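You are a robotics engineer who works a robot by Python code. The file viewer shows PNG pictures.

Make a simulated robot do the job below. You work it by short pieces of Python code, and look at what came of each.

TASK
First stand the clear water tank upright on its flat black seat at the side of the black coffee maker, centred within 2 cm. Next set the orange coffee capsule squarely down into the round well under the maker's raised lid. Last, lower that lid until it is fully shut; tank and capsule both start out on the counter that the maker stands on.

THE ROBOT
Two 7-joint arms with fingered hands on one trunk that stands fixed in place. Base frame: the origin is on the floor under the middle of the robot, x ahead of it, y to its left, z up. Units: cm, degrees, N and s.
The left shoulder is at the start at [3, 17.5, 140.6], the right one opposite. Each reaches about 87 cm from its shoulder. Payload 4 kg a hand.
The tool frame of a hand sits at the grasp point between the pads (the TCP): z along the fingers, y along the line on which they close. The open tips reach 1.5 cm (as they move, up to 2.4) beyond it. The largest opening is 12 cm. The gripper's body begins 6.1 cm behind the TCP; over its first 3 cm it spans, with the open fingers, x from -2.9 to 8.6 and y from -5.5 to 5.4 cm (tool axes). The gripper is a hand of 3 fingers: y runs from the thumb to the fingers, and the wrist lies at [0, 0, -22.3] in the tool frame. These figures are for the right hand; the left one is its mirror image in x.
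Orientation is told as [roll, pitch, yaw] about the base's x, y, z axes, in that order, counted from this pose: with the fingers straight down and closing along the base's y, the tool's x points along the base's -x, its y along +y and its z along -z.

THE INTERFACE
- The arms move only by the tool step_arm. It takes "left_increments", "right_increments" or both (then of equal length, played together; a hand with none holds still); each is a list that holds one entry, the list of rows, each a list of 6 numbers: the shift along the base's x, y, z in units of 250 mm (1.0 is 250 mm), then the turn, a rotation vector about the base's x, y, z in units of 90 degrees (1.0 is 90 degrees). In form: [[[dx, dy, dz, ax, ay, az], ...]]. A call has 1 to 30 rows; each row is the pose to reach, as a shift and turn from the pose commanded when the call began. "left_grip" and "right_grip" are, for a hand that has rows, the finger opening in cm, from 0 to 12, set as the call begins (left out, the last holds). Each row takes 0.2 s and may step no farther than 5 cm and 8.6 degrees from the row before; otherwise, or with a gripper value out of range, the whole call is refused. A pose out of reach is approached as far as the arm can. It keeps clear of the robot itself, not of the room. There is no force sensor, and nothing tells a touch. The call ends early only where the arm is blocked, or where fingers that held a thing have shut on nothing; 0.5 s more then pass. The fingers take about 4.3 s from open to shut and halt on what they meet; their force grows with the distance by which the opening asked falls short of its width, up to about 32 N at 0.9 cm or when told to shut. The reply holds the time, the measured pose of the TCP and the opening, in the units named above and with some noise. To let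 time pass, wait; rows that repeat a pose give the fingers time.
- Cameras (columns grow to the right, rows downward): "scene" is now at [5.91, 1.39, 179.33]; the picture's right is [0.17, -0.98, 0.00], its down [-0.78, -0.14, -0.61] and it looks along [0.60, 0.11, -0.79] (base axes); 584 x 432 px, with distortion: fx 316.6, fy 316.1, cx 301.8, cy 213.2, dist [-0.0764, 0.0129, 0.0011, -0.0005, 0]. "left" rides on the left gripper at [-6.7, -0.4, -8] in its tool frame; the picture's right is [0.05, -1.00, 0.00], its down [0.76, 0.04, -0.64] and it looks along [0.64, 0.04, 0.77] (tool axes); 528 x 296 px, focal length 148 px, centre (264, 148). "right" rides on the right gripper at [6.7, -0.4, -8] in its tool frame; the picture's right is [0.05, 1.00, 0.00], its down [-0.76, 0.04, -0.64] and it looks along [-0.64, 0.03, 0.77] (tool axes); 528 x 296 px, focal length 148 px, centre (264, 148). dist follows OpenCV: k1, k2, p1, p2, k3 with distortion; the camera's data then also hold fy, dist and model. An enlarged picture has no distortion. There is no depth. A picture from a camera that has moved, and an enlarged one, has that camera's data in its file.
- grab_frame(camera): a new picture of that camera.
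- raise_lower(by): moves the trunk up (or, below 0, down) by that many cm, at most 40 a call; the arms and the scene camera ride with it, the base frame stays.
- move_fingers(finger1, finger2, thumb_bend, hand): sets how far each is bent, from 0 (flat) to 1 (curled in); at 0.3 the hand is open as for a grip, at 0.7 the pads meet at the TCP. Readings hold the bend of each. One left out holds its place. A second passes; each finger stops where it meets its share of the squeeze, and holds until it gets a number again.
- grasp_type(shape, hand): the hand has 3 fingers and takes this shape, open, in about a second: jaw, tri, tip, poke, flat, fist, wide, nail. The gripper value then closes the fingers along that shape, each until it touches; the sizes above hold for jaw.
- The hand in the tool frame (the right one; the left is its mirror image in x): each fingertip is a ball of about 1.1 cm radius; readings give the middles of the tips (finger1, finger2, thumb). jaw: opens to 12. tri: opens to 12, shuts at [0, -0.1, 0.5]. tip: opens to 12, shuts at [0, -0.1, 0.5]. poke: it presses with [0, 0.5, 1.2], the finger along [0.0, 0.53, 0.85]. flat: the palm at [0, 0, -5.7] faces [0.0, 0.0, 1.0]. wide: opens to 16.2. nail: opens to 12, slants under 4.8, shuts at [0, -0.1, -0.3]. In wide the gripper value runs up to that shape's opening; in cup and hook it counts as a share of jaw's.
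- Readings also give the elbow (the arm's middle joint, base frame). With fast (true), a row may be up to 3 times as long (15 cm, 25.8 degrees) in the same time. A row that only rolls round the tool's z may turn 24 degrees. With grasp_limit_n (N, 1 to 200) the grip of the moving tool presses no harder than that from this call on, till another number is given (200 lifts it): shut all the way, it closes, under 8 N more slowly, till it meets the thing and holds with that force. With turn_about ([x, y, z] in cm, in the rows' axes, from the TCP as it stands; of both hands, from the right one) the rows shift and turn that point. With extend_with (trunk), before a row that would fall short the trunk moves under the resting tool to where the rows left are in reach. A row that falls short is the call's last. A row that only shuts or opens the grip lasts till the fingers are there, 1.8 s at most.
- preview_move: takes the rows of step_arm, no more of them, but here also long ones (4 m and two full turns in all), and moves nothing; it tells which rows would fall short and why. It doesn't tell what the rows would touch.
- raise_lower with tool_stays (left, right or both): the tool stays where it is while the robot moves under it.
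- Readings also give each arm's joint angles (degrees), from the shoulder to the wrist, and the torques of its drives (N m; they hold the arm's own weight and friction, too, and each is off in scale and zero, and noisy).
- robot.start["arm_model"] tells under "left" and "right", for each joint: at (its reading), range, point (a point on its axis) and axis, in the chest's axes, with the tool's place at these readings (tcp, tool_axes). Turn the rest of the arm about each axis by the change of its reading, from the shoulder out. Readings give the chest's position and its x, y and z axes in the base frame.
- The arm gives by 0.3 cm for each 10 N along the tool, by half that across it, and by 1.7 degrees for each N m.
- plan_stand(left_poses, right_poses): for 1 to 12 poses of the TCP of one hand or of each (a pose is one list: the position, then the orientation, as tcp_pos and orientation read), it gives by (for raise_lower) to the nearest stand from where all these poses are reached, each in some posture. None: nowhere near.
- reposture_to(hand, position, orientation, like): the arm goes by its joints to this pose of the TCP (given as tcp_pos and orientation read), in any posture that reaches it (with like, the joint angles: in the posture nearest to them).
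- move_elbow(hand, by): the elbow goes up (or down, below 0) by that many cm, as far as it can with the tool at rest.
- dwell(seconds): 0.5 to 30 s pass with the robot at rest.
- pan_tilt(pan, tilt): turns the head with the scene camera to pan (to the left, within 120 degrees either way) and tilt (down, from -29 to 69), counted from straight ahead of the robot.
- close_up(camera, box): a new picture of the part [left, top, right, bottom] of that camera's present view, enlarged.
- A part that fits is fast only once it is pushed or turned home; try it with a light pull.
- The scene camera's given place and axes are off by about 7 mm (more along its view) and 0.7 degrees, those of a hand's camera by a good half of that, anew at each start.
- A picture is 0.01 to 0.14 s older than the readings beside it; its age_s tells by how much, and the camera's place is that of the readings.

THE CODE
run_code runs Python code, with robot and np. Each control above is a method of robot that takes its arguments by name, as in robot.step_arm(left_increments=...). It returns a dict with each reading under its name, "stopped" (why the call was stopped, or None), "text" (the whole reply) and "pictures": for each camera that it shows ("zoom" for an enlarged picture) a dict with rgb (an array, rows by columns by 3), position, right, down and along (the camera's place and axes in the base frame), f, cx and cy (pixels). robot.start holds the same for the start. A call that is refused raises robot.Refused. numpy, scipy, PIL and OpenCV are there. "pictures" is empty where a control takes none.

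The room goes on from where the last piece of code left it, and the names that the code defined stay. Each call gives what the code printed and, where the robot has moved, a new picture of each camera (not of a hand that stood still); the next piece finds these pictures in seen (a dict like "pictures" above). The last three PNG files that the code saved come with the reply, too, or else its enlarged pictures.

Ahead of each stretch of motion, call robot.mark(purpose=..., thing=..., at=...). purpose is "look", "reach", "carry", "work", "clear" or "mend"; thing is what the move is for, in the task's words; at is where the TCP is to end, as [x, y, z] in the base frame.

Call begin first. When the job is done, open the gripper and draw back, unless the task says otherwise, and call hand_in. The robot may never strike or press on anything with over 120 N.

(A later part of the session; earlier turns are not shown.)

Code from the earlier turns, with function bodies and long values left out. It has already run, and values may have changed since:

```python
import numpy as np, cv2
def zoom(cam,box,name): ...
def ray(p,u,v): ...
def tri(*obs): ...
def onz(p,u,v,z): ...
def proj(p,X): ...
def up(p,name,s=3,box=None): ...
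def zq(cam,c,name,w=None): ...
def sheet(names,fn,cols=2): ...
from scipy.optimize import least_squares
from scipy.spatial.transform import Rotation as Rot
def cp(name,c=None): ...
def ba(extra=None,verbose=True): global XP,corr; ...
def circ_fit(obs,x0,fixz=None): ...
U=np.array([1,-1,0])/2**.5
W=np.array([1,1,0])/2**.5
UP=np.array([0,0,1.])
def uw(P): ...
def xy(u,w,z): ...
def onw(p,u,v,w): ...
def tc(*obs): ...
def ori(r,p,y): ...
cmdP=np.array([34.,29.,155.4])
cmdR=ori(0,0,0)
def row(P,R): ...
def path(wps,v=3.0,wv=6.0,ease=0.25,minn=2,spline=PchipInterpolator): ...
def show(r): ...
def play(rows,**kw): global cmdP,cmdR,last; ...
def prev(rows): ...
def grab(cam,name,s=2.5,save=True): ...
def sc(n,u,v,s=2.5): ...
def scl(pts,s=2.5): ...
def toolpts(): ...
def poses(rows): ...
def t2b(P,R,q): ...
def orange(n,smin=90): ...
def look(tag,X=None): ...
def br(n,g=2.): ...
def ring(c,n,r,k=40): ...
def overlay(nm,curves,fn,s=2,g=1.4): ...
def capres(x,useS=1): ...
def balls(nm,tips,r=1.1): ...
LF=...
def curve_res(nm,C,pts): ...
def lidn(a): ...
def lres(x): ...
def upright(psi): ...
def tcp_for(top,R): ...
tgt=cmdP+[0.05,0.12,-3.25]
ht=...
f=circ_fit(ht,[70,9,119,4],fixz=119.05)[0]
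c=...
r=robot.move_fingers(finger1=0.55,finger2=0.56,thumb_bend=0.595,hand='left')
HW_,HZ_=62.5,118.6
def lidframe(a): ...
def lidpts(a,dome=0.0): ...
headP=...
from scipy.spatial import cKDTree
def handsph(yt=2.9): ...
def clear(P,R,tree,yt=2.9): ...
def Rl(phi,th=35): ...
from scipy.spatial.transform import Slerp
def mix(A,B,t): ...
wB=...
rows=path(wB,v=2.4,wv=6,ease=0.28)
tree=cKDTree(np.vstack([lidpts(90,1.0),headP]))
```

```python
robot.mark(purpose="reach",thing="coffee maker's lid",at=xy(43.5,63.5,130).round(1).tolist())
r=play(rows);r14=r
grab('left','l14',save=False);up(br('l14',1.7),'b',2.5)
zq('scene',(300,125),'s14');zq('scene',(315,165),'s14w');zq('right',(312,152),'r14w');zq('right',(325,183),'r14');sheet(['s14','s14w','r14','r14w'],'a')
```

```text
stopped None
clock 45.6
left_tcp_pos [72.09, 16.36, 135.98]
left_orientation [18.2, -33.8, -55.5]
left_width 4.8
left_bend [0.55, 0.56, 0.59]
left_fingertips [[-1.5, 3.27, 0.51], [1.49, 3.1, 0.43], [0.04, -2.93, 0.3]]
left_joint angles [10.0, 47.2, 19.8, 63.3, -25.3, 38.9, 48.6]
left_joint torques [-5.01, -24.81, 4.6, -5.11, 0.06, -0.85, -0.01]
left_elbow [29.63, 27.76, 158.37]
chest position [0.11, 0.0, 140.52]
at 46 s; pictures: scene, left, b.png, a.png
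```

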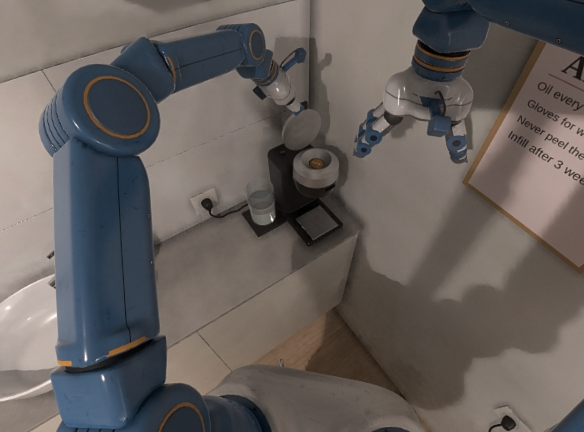

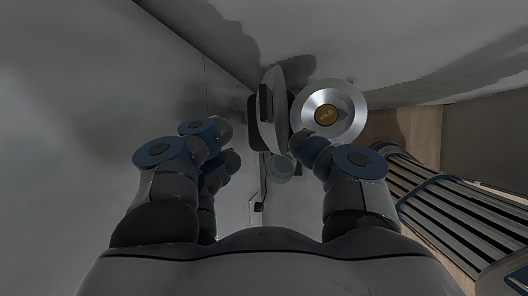

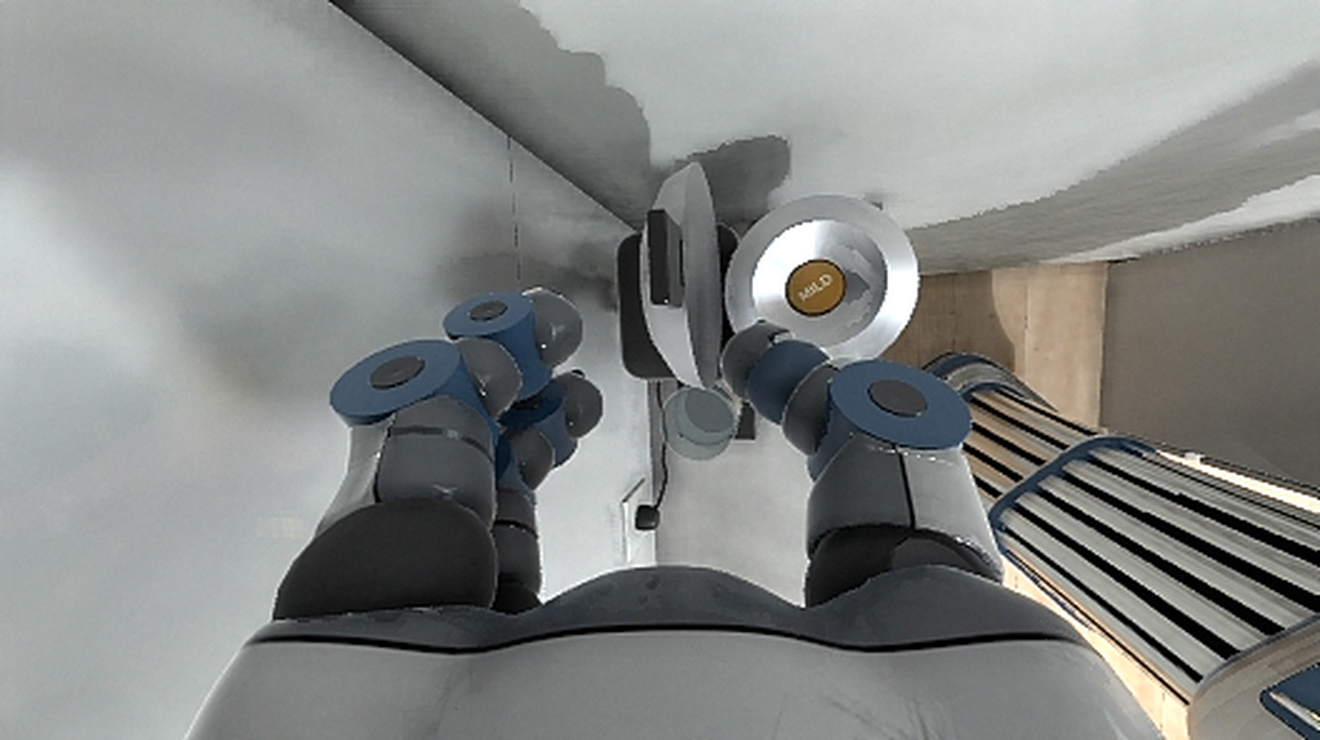

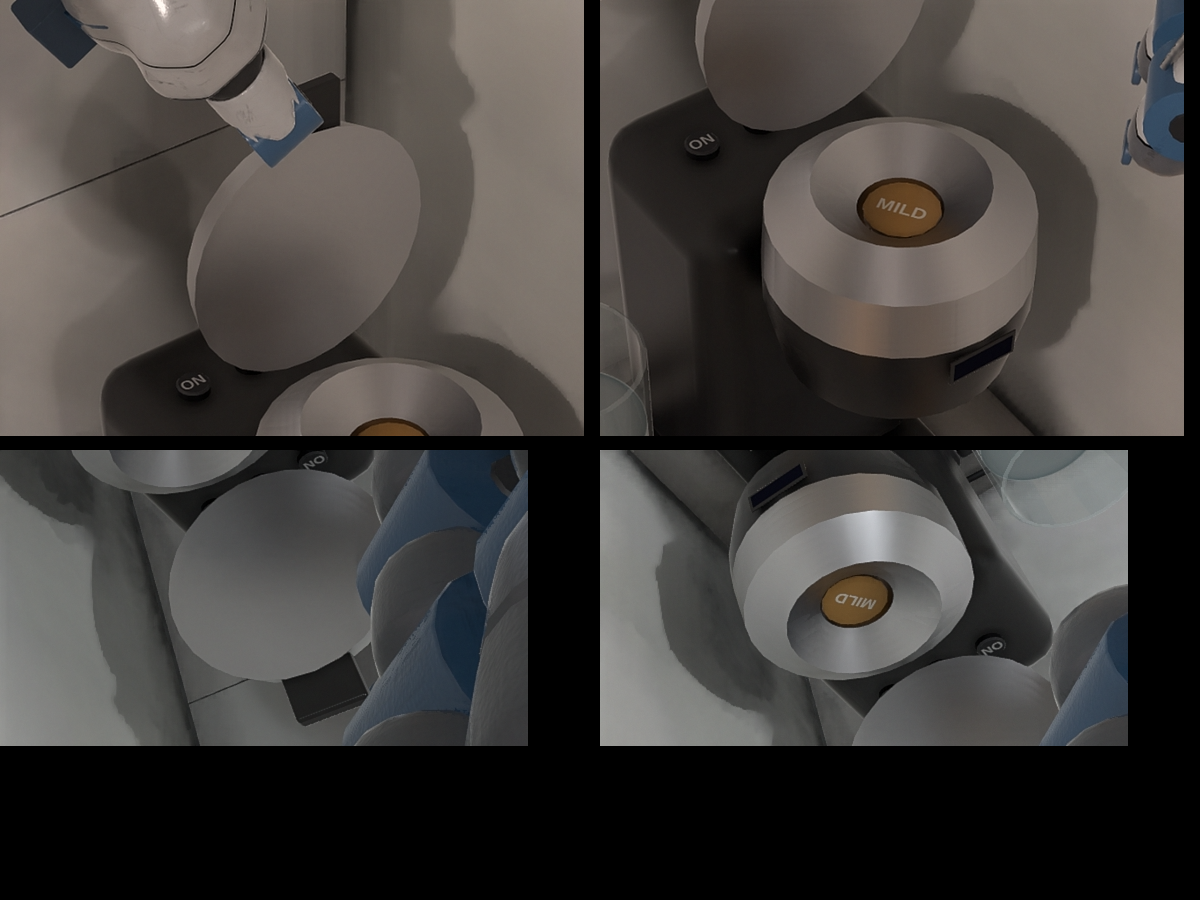

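```python
zq('left',(285,110),'l14z',w=190)
def lidcurves(a):
    o,er,en=lidframe(a);c=o+6.0*er+0.6*en
    return [ring(c,en,6.32,80),ring(c+1.6*en,en,5.72,80),np.array([o+u*U+14.3*er+h*en for u in np.linspace(-1.75,1.75,8) for h in (.65,1.35)])]
overlay('l14z',lidcurves(90)+[ring([70.73,9.22,119.1],UP,4.23)],'a',s=2.5,g=1.5)
TIPS=np.array(r14['left_fingertips'])
def lidpose(a,gap=0.0,rad=9.6,phi=None):
    o,er,en=lidframe(a);R=Rl(15+(90-a)*35/90 if phi is None else phi)
    T_=t2b([0,0,0],R,TIPS);k=np.argmin(T_[:2]@en)
    P=o+(2.2+1.1+gap-T_[k]@en)*en+(rad-T_[1]@er)*er+(0.3-T_[:2].mean(0)@U)*U
    return P,R
for a in (90,75,60,45,30,15,5,0):
    P,R=lidpose(a,rad=9.6+0.7*(90-a)/90);o,er,en=lidframe(a);t=t2b(P,R,TIPS)-o
    dl=clear(P,R,cKDTree(lidpts(a)),3.1);dh=clear(P,R,cKDTree(headP),3.1)
    print(a,uw(P),'rad',t@er,'h',t@en,'u',t@U,'| lid',dl[[0,1,2,4,5,6,8,9,10]].round(1),dl[11:].min().round(1),'head',dh.min().round(1))
```

```text
90 [ 43.53  62.76 128.56] rad [11.24  9.6   8.95] h [ 3.3   3.56 -2.5 ] u [ 1.55 -0.95  0.17] | lid [-0.2  0.6  1.7  0.3  0.9  2.   2.1  3.4  4.5] 1.6 head 7.3
75 [ 43.53  59.85 128.87] rad [11.37  9.72 10.04] h [ 3.3   3.3  -2.79] u [ 1.55 -0.95  0.17] | lid [-0.2  0.8  2.3  0.   0.8  2.1  2.4  3.6  4.5] 1.8 head 8.1
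60 [ 43.53  57.13 128.45] rad [11.47  9.83 11.12] h [ 3.57  3.3  -2.67] u [ 1.55 -0.95  0.17] | lid [0.1 1.2 3.  0.  1.  2.5 2.3 3.3 3.9] 2.2 head 6.9
45 [ 43.53  54.53 127.32] rad [11.52  9.95 12.17] h [ 3.82  3.3  -2.38] u [ 1.55 -0.95  0.17] | lid [0.4 1.5 3.5 0.  1.1 2.8 2.  2.9 3.3] 2.5 head 5.2
30 [ 43.53  52.25 125.52] rad [11.54 10.07 13.16] h [ 4.07  3.3  -1.96] u [ 1.55 -0.95  0.17] | lid [0.6 1.8 3.8 0.  1.2 3.  1.6 2.3 2.9] 3.1 head 3.7
15 [ 43.53  50.45 123.13] rad [11.51 10.18 14.08] h [ 4.29  3.3  -1.4 ] u [ 1.55 -0.95  0.17] | lid [0.9 2.1 4.2 0.  1.2 3.2 1.  1.8 2.7] 3.7 head 2.5
5 [ 43.53  49.6  121.28] rad [11.48 10.26 14.64] h [ 4.43  3.3  -0.96] u [ 1.55 -0.95  0.17] | lid [1.1 2.3 4.4 0.  1.2 3.3 0.6 1.6 2.8] 4.1 head 1.6
0 [ 43.53  49.28 120.3 ] rad [11.45 10.3  14.89] h [ 4.49  3.3  -0.72] u [ 1.55 -0.95  0.17] | lid [1.1 2.3 4.4 0.  1.2 3.3 0.5 1.6 2.9] 4.3 head 1.5
at 46 s; pictures: a.png
```

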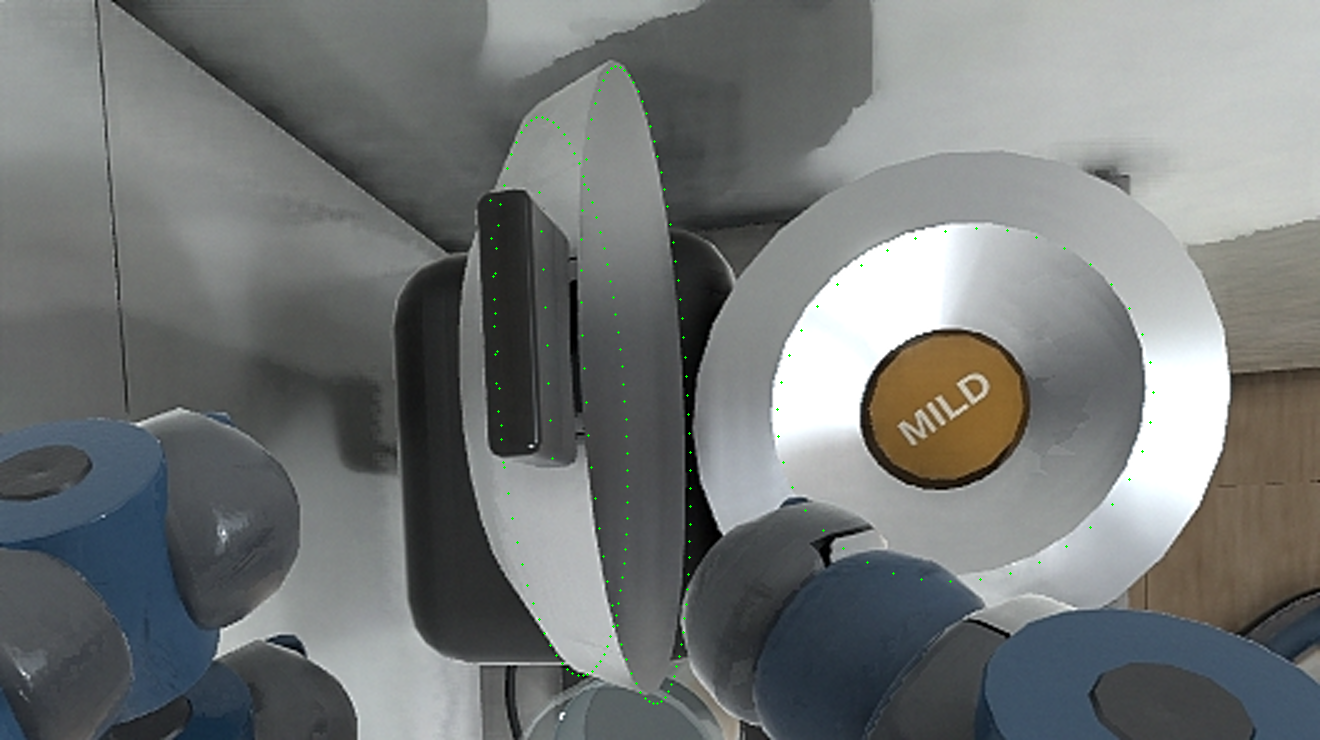

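```python
LF['l14z']=scl([(615,60),(597,85),(584,160),(581,250),(586,430),(598,540),(620,650),(650,693),(675,660),(686,560),(683,380),(670,220),(650,120)])
sl=least_squares(lres,[43.5,63.3,124.6,93,6.3],loss='soft_l1');print('lid',sl.x,np.mean(sl.fun))
A0=sl.x[3]
def hres(h):
    a=np.radians(A0);rr=h[0]-56.53;hh=119.2-h[1]
    return [h[0]-rr*np.cos(a)+hh*np.sin(a)-sl.x[1],h[1]+rr*np.sin(a)+hh*np.cos(a)-sl.x[2]]
h=least_squares(hres,[62.5,118.6]).x;print('hinge',h)
for k,o in {'tabR':[('s_lid',328,61),('r_lid',300,271),sc('l14z',528,191)],'tabL':[('s_lid',260,88),('r_lid',367,243),sc('l14z',539,455)]}.items():
    X,e=tc(*o);print(k,uw(X),e)
def bres(x):
    C=ring(xy(*sl.x[:3])+x[0]*lidn(A0),lidn(A0),x[1],2000)
    return curve_res('l14z',C,scl([(535,105),(505,165),(462,280),(462,420),(475,500),(495,560)]))+curve_res('l1_hinge',C,scl([(213,275),(235,190),(290,0)],2))+curve_res('s_lid',C,[(175,255),(182,215),(205,172),(235,140)])
b=least_squares(bres,[1.6,5.7],loss='soft_l1');print(b.x,np.round(b.fun,1))
```

```text
lid [ 43.56  63.11 124.67  90.06   6.32] 1.148144308786105
hinge [ 62.56 118.65]
tabR [ 45.14  63.27 132.98] [0.07, 0.11, 0.11]
tabL [ 41.73  63.36 132.84] [0.02, 0.07, 0.08]
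[1.78 5.7 ] [ 4.2  3.7  7.8  9.8  8.8  5.8  0.8  5.5 17.3  1.8  2.6  4.3  5.9]
at 46 s; pictures: none, as the robot has not moved
```

```python
def LP(a,gap=0.1):return lidpose(a,gap=gap,rad=9.7+0.6*(90-a)/90,phi=15+(90-a)*31/90)
P0,Ra=LP(90,gap=1.1)
rows=path([(xy(42,63.7,132.3),Ra),(P0,Ra)],v=1.8,ease=0.3)
tree=cKDTree(lidpts(90));print([round(float(clear(P,R,tree,3.05).min()),1) for P,R in poses(rows)])
robot.mark(purpose="reach",thing="coffee maker's lid",at=P0.round(1).tolist())
r=play(rows,left_grip=3.9,grasp_limit_n=30)
assert not r['stopped']
robot.mark(purpose="work",thing="coffee maker's lid",at=LP(0)[0].round(1).tolist())
r=play(path([LP(a) for a in (88,75,60,45)],v=1.2,ease=0.25));r15=r
look('15',xy(43.5,57,125));overlay('l15',lidcurves(45),'b',s=2.5,g=1.6)
```

```text
[3.2, 2.2, 1.4, 1.1, 1.0, 0.9, 0.9]
stopped None
clock 47.4
left_tcp_pos [75.93, 14.5, 128.56]
left_orientation [18.2, -33.7, -55.4]
left_width 4.05
left_bend [0.57, 0.57, 0.57]
left_fingertips [[-1.49, 3.18, 0.37], [1.49, 3.1, 0.43], [-0.01, -3.1, 0.32]]
left_joint angles [8.1, 60.7, 18.2, 51.0, -25.8, 37.2, 46.4]
left_joint torques [-5.51, -27.17, 4.08, -4.84, 0.16, -0.83, 0.05]
left_elbow [33.28, 24.94, 151.97]
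chest position [0.1, -0.01, 140.52]
stopped None
clock 50.0
left_tcp_pos [69.34, 7.81, 127.54]
left_orientation [35.7, -29.4, -64.8]
left_width 4.0
left_bend [0.57, 0.57, 0.57]
left_fingertips [[-1.49, 3.18, 0.37], [1.55, 3.06, 0.49], [-0.01, -3.1, 0.32]]
left_joint angles [-22.5, 50.3, -21.3, 87.1, -36.1, 3.1, 76.9]
left_joint torques [-5.11, -21.55, 0.24, -5.32, 0.06, -0.78, 0.06]
left_elbow [29.01, 15.13, 161.19]
chest position [0.09, -0.02, 140.52]
at 50 s; pictures: scene, left, a.png, b.png
```

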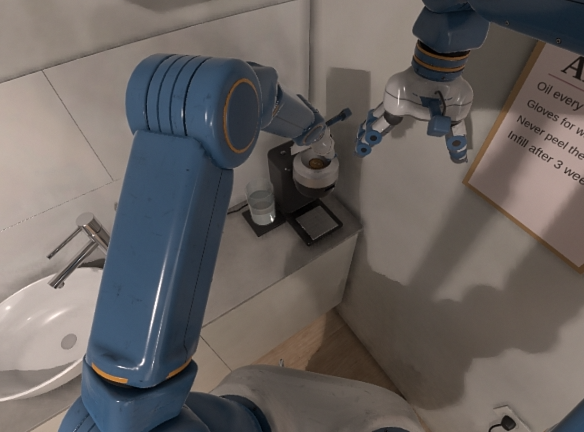

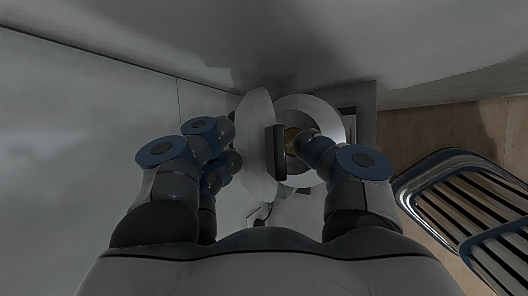

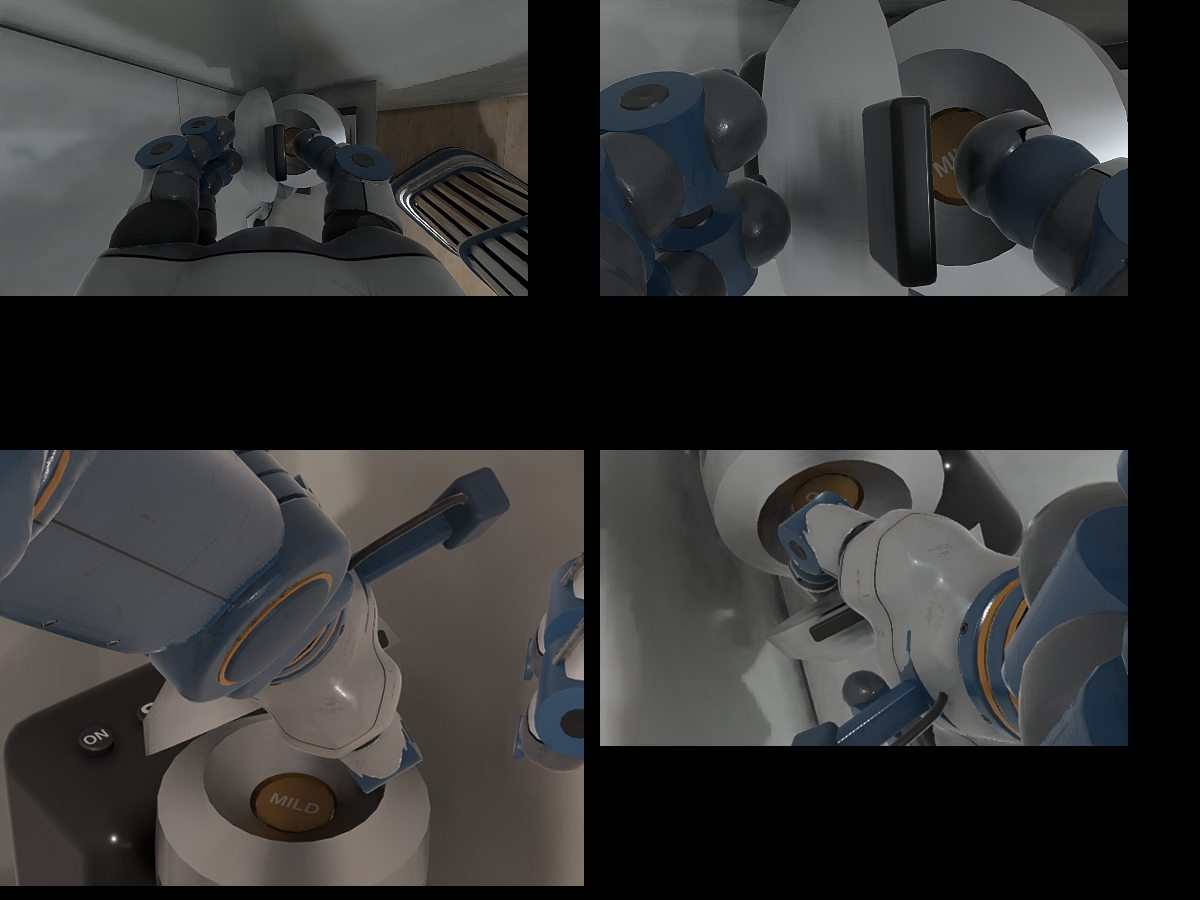

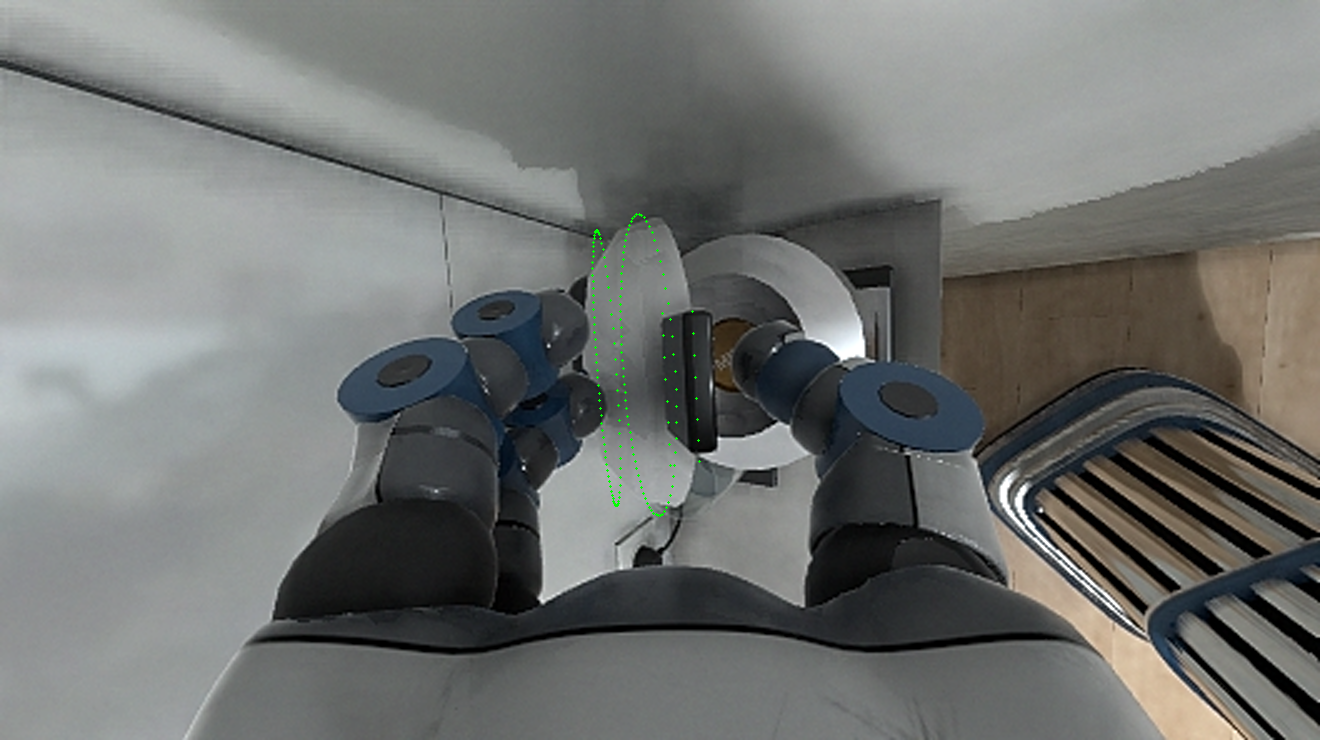

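```python
X,e=tc(('l15z',329,99),('r15z',209,180));o,er,en=lidframe(45);print('tab',uw(X),e,(X-o)@er,(X-o)@en)
t=t2b(r15['left_tcp_pos'],ori(*r15['left_orientation']),r15['left_fingertips'])-o;print(t@er,t@en)
TIPS=np.array([[-1.49,3.5,0.37],[1.55,3.42,0.47],[0,-3.45,0.3]])
def LP2(a,gap=0.45):return lidpose(a,gap=gap,rad=10.6-0.6*a/45,phi=42-a*11.5/45)
rows=path([LP2(a) for a in (33,20,7)],v=1.2,ease=0.3)
assert 'every row' in robot.preview_move(left_increments=[rows.tolist()])['text']
robot.mark(purpose="work",thing="coffee maker's lid",at=LP2(0)[0].round(1).tolist())
r=play(rows,left_grip=4.7);r16=r
look('16',xy(43.5,54,120));overlay('l16',lidcurves(7),'b',s=2.5,g=1.6)
```

```text
tab [ 45.19  52.57 128.69] [0.04, 0.04] 14.158439513049617 0.11478782398576498
[11.68  9.93 12.47] [ 3.91  3.35 -2.36]
stopped None
clock 53.0
left_tcp_pos [65.56, 3.85, 122.27]
left_orientation [45.8, -26.1, -69.4]
left_width 4.74
left_bend [0.54, 0.55, 0.54]
left_fingertips [[-1.55, 3.36, 0.51], [1.44, 3.38, 0.45], [0.04, -3.49, 0.28]]
left_joint angles [-41.3, 62.1, -39.4, 98.8, 5.7, -16.4, 49.7]
left_joint torques [-4.6, -20.78, -3.09, -4.75, 0.14, -0.97, 0.07]
left_elbow [27.69, 4.82, 159.23]
chest position [0.08, -0.02, 140.47]
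at 53 s; pictures: scene, left, a.png, b.png
```

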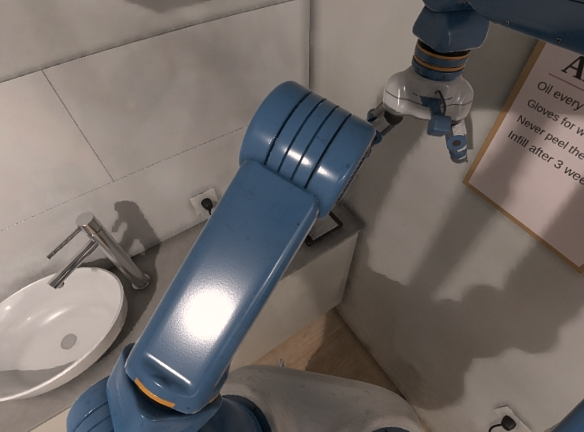

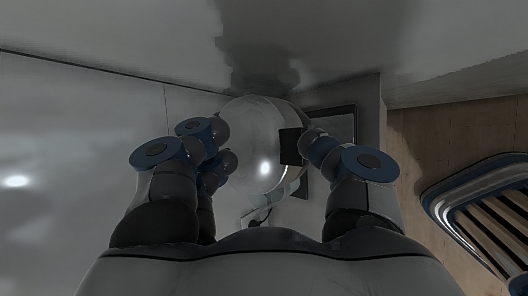

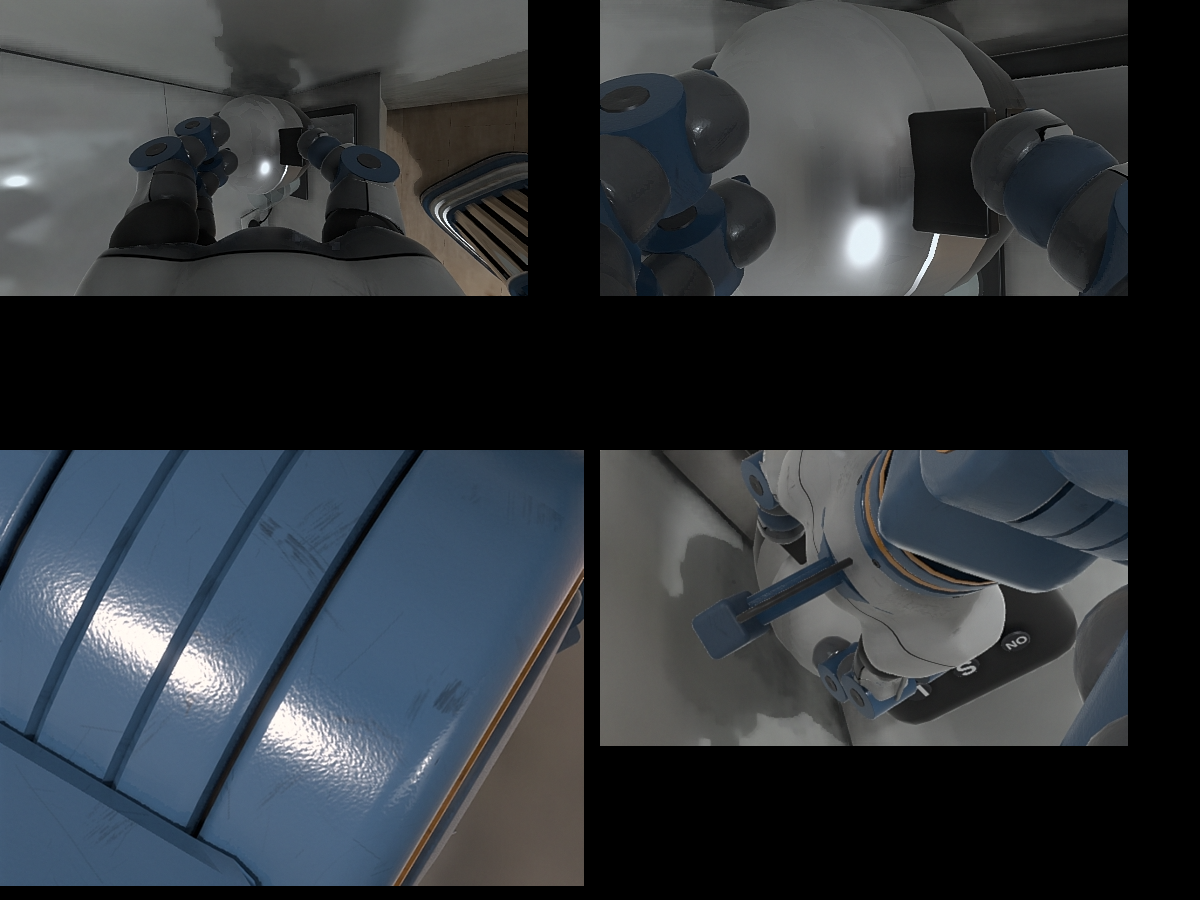

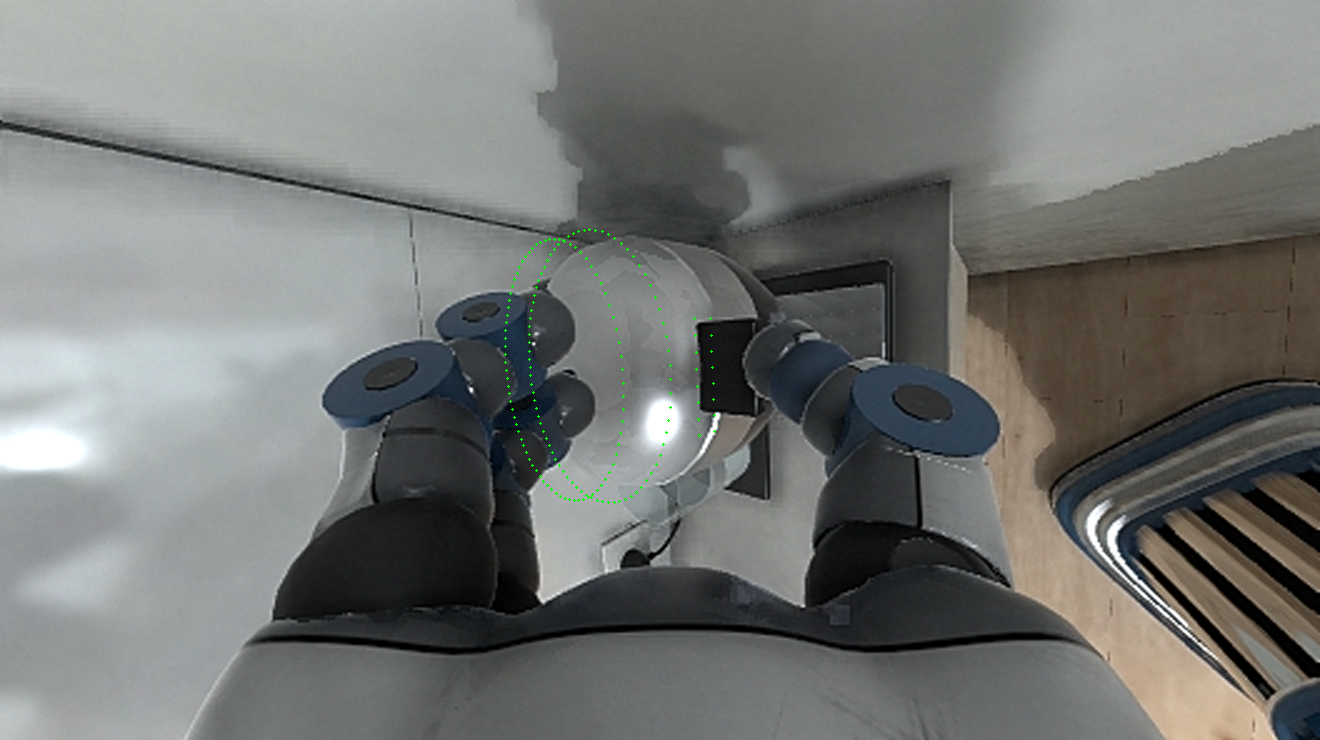

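```python
zq('left',(275,148),'l16w',w=220);up(br('l16w',1.6),'a',2.5)
zq('left',(284,175),'l16g',w=88);up(br('l16g',1.5),'b',2.5)
overlay('l16w',[ring([70.73,9.22,117.55],UP,6.42,80),ring([70.73,9.22,114.3],UP,6.42,80)],'c',s=2.5,g=1.5)
print(tc(('l16z',386,108),('r16z',203,113)))
for z in (118.3,118.6,119,119.5,120):
    print(z,[uw(onz(cp('l16z'),*q,z)) for q in [(386,108),(388,235),(310,113),(314,230)]])
print([uw(t) for t in t2b(r16['left_tcp_pos'],ori(*r16['left_orientation']),r16['left_fingertips'])])
```

```text
(array([ 64.8 ,   1.9 , 121.86]), [0.89, 0.89])
118.3 [array([ 45.24,  48.26, 118.3 ]), array([ 41.75,  48.32, 118.3 ]), array([ 45.28,  50.79, 118.3 ]), array([ 41.66,  50.83, 118.3 ])]
118.6 [array([ 45.22,  48.11, 118.6 ]), array([ 41.82,  48.16, 118.6 ]), array([ 45.26,  50.58, 118.6 ]), array([ 41.73,  50.61, 118.6 ])]
119 [array([ 45.2,  47.9, 119. ]), array([ 41.91,  47.95, 119.  ]), array([ 45.24,  50.28, 119.  ]), array([ 41.83,  50.32, 119.  ])]
119.5 [array([ 45.18,  47.64, 119.5 ]), array([ 42.03,  47.69, 119.5 ]), array([ 45.22,  49.92, 119.5 ]), array([ 41.95,  49.96, 119.5 ])]
120 [array([ 45.15,  47.38, 120.  ]), array([ 42.15,  47.43, 120.  ]), array([ 45.19,  49.56, 120.  ]), array([ 42.07,  49.59, 120.  ])]
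[array([ 45.2 ,  51.34, 124.8 ]), array([ 42.72,  52.44, 123.53]), array([ 43.76,  46.57, 119.83])]
at 53 s; pictures: a.png, b.png, c.png
```

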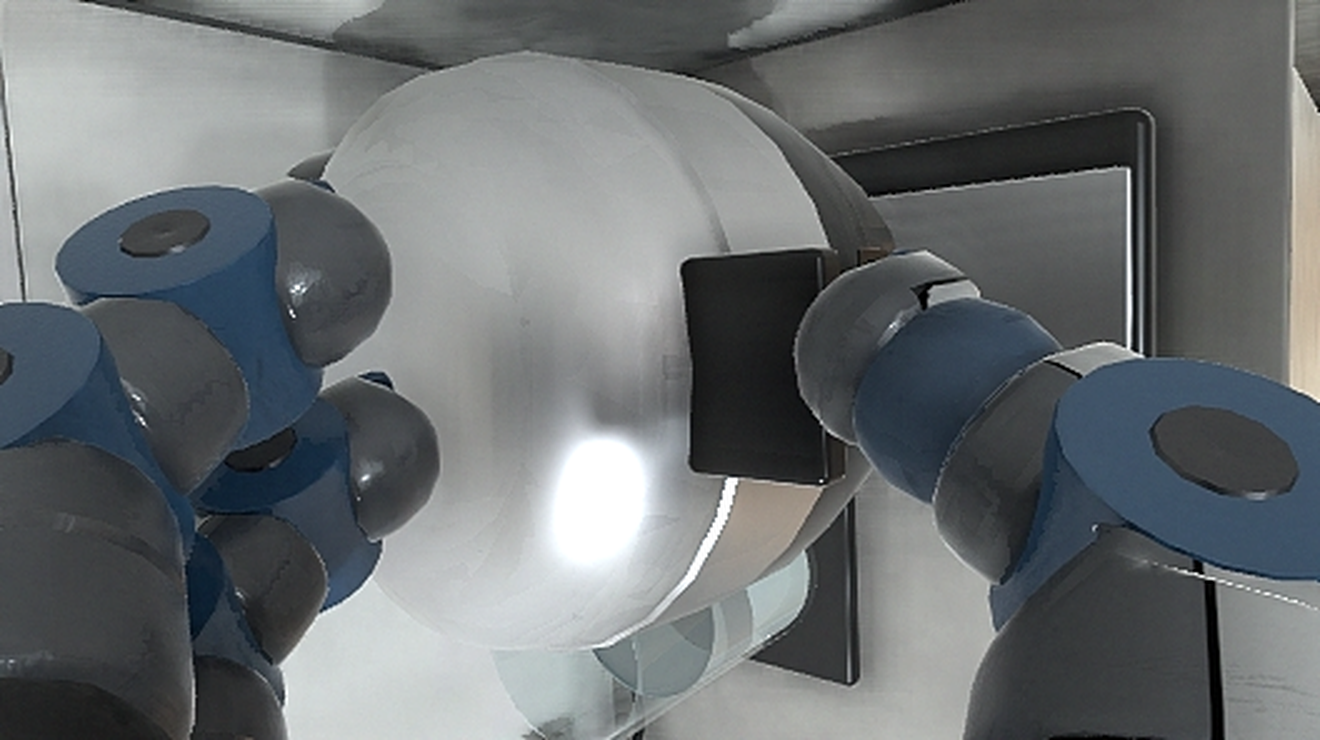

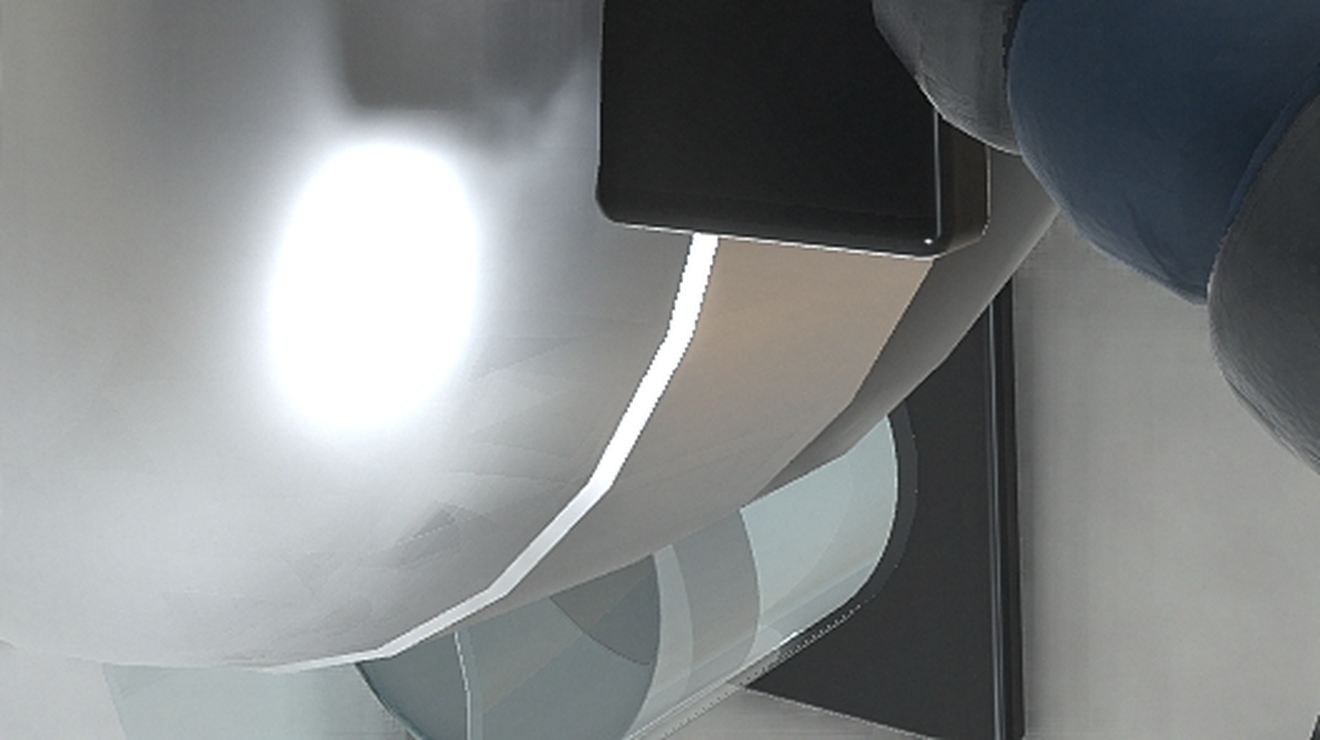

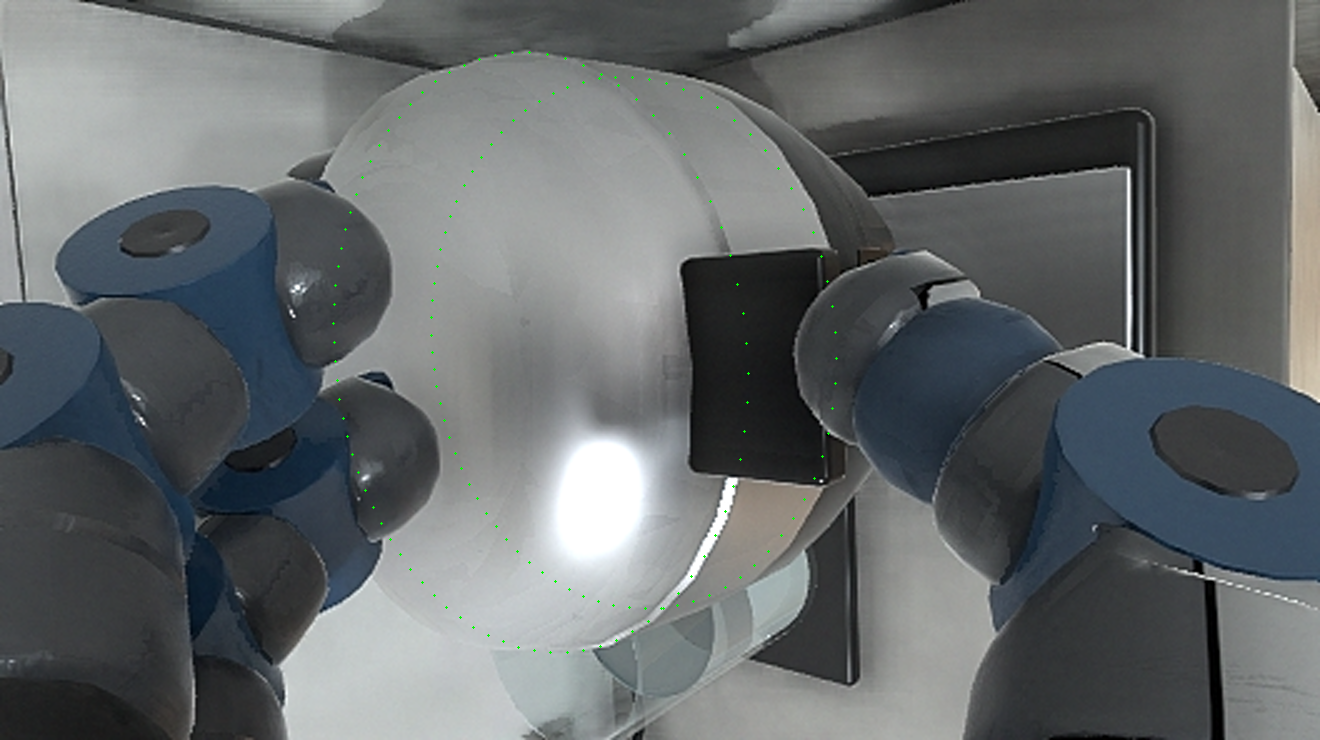

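```python
c=cp('l16g')
for a,b in zip(scl([(668,332),(588,478),(490,587),(378,649)]),scl([(692,338),(610,486),(507,595),(392,656)])):
    Hd=onz(c,*b,117.55);e=Hd-[70.73,9.22,117.55];e/=np.linalg.norm(e)
    s=least_squares(lambda x:proj(c,Hd+x[0]*UP)[0]-a,[.1]);print(uw(Hd),'seam',s.x,s.fun)
wC=[(cmdP+[-2.5,-0.3,4],cmdR),((56,12,131),mix(cmdR,ori(0,-35,0),.4)),((50,24,132),mix(cmdR,ori(0,-35,0),.7))]
rows=path(wC,v=3,wv=6,ease=0.3);prev(rows)
print(np.array([t2b(P,R,[(0,0,-22.3)])[0] for P,R in poses(rows)]))
```

```text
[ 40.68  50.65 117.55] seam [0.24] [2.03 5.27]
[ 39.48  51.42 117.55] seam [0.19] [2.67 5.91]
[ 38.44  52.44 117.55] seam [0.13] [2.53 5.21]
[ 37.68  53.67 117.55] seam [0.11] [2.16 4.41]
15 every row is in reach
left fingertips at the last pose, as now bent (base frame): [[52.2, 26.9, 133.2], [49.9, 27.7, 131.4], [49.4, 20.7, 131.1]]
[[ 48.     4.55 136.61]
 [ 47.54   4.43 137.48]
 [ 46.71   4.32 138.91]
 [ 45.27   4.34 140.71]
 [ 43.59   5.48 142.73]
 [ 42.46   7.11 144.25]
 [ 41.52   8.93 145.48]
 [ 40.51  11.07 146.54]
 [ 39.34  13.47 147.32]
 [ 38.25  15.99 147.97]
 [ 37.25  18.63 148.5 ]
 [ 36.53  20.74 148.82]
 [ 36.05  22.28 148.99]
 [ 35.77  23.22 149.07]
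 [ 35.68  23.53 149.09]]
at 53 s; pictures: scene
```

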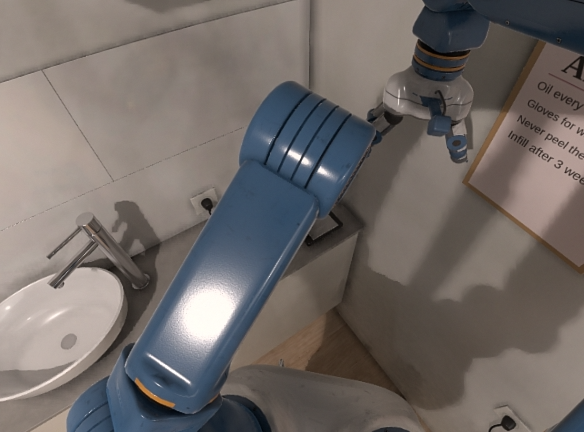

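```python
for a,b in zip(scl([(668,332),(588,478),(490,587),(378,649)]),scl([(692,338),(610,486),(507,595),(392,656)])):
    Hd=onz(c,*b,117.55);e=Hd-[70.73,9.22,117.55];e/=np.linalg.norm(e)
    s=least_squares(lambda x:proj(c,Hd+x[0]*UP+x[1]*e)[0]-a,[.1,0]);print(uw(Hd),'up, radial',s.x)
print({k:r16[k] for k in r16 if k.startswith('right')})
wC=[((60,11,125.5),mix(cmdR,ori(0,-40,-20),.12)),((52,26,128),mix(cmdR,ori(0,-40,-20),.45))]
rows=path(wC,v=3,wv=6,ease=0.3);prev(rows)
print(np.array([t2b(P,R,[(0,0,-22.3)])[0] for P,R in poses(rows)]))
tree=cKDTree(np.vstack([lidpts(0)-[0,0,1.0],headP]));print([round(float(clear(P,R,tree,3.5+0.3*i).min()),1) for i,(P,R) in enumerate(poses(rows))])
grab('right','r16f')
```

```text
[ 40.68  50.65 117.55] up, radial [ 0.13 -0.13]
[ 39.48  51.42 117.55] up, radial [ 0.13 -0.13]
[ 38.44  52.44 117.55] up, radial [ 0.12 -0.11]
[ 37.68  53.67 117.55] up, radial [ 0.12 -0.1 ]
{'right_tcp_pos': [44.03, -7.82, 148.11], 'right_orientation': [0.0, 0.0, 0.0], 'right_width': 12.0, 'right_shape': 'jaw', 'right_bend': [0.3, 0.3, 0.3], 'right_fingertips': [[1.46, 6.99, 0.53], [-1.54, 6.99, 0.44], [-0.07, -7.25, 0.29]], 'right_joint angles': [-22.8, 20.0, 3.0, 86.7, -19.2, 82.8, -60.3], 'right_joint torques': [-2.85, -11.01, 3.61, -6.44, 0.09, -0.04, -0.03], 'right_elbow': [16.68, -22.43, 170.73]}
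13 every row is in reach
left fingertips at the last pose, as now bent (base frame): [[54.8, 27.7, 129.8], [53.3, 29.6, 128.1], [50.5, 23.3, 126.5]]
[[ 47.93   4.87 136.48]
 [ 47.3    5.69 136.98]
 [ 46.25   7.08 137.78]
 [ 44.85   9.11 138.84]
 [ 43.38  11.51 139.85]
 [ 42.01  14.06 140.69]
 [ 40.72  16.68 141.49]
 [ 39.52  19.38 142.23]
 [ 38.41  22.17 142.89]
 [ 37.5   24.74 143.38]
 [ 36.9   26.62 143.66]
 [ 36.56  27.76 143.8 ]
 [ 36.46  28.15 143.84]]
[0.8, 1.1, 1.8, 3.6, 6.1, 8.1, 10.0, 12.1, 14.2, 16.1, 17.5, 18.2, 18.5]
at 53 s; pictures: scene, r16f.png
```

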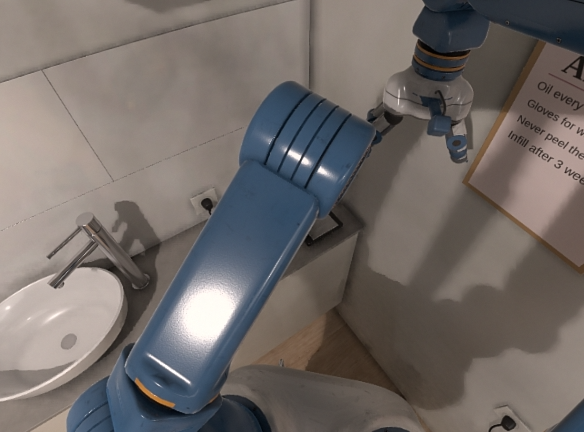

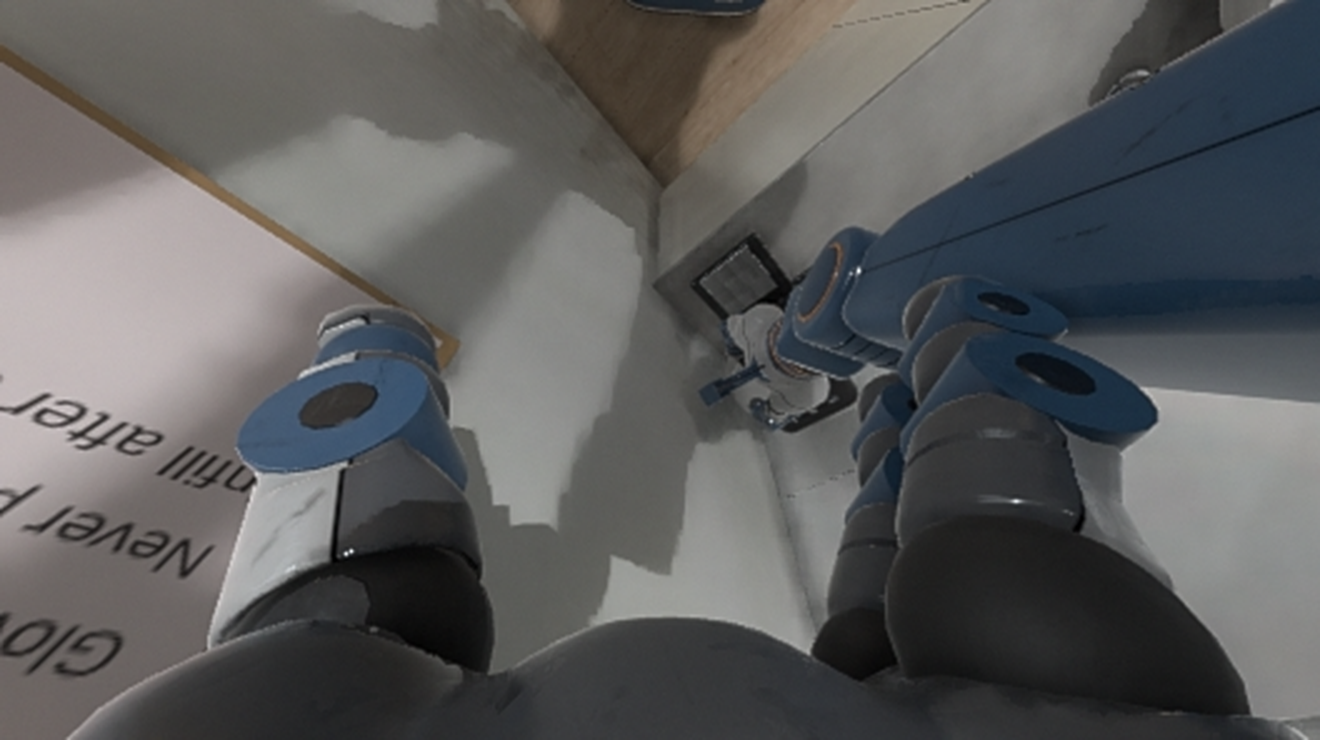

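```python
robot.mark(purpose="clear",thing="coffee maker's lid",at=[52,26,128])
r=play(rows,left_grip=12)
zoom('scene',[230,115,370,255],'s17');up(br('s17',1.4),'a',2)
zq('scene',(315,165),'s17w');zq('right',(312,152),'r17w');zq('scene',(262,205),'s17t');zq('right',(335,115),'r17t');sheet(['s17w','s17t','r17w','r17t'],'b')
grab('left','l17',save=False);up(br('l17',1.5),'c',2.5)
```

```text
stopped None
clock 56.0
left_tcp_pos [52.09, 26.03, 128.0]
left_orientation [28.1, -36.3, -50.1]
left_width 11.95
left_bend [0.3, 0.3, 0.28]
left_fingertips [[-1.49, 7.02, 0.49], [1.49, 7.09, 0.39], [0.06, -7.2, 0.29]]
left_joint angles [0.2, 20.4, -16.8, 126.4, -30.6, -13.3, 60.2]
left_joint torques [-2.91, -14.5, 2.39, -4.35, -0.12, -0.83, 0.04]
left_elbow [17.73, 28.8, 168.57]
chest position [0.06, 0.02, 140.47]
s17 {'position': array([  5.9 ,   1.43, 179.35]), 'right': array([ 0.17, -0.98,  0.  ]), 'down': array([-0.78, -0.14, -0.61]), 'along': array([ 0.6 ,  0.11, -0.79]), 'f': 975.3, 'cx': 297.4, 'cy': 306.7, 'age_s': 0.133, 'rgb': (436, 584, 3)}
at 56 s; pictures: scene, left, a.png, b.png, c.png
```

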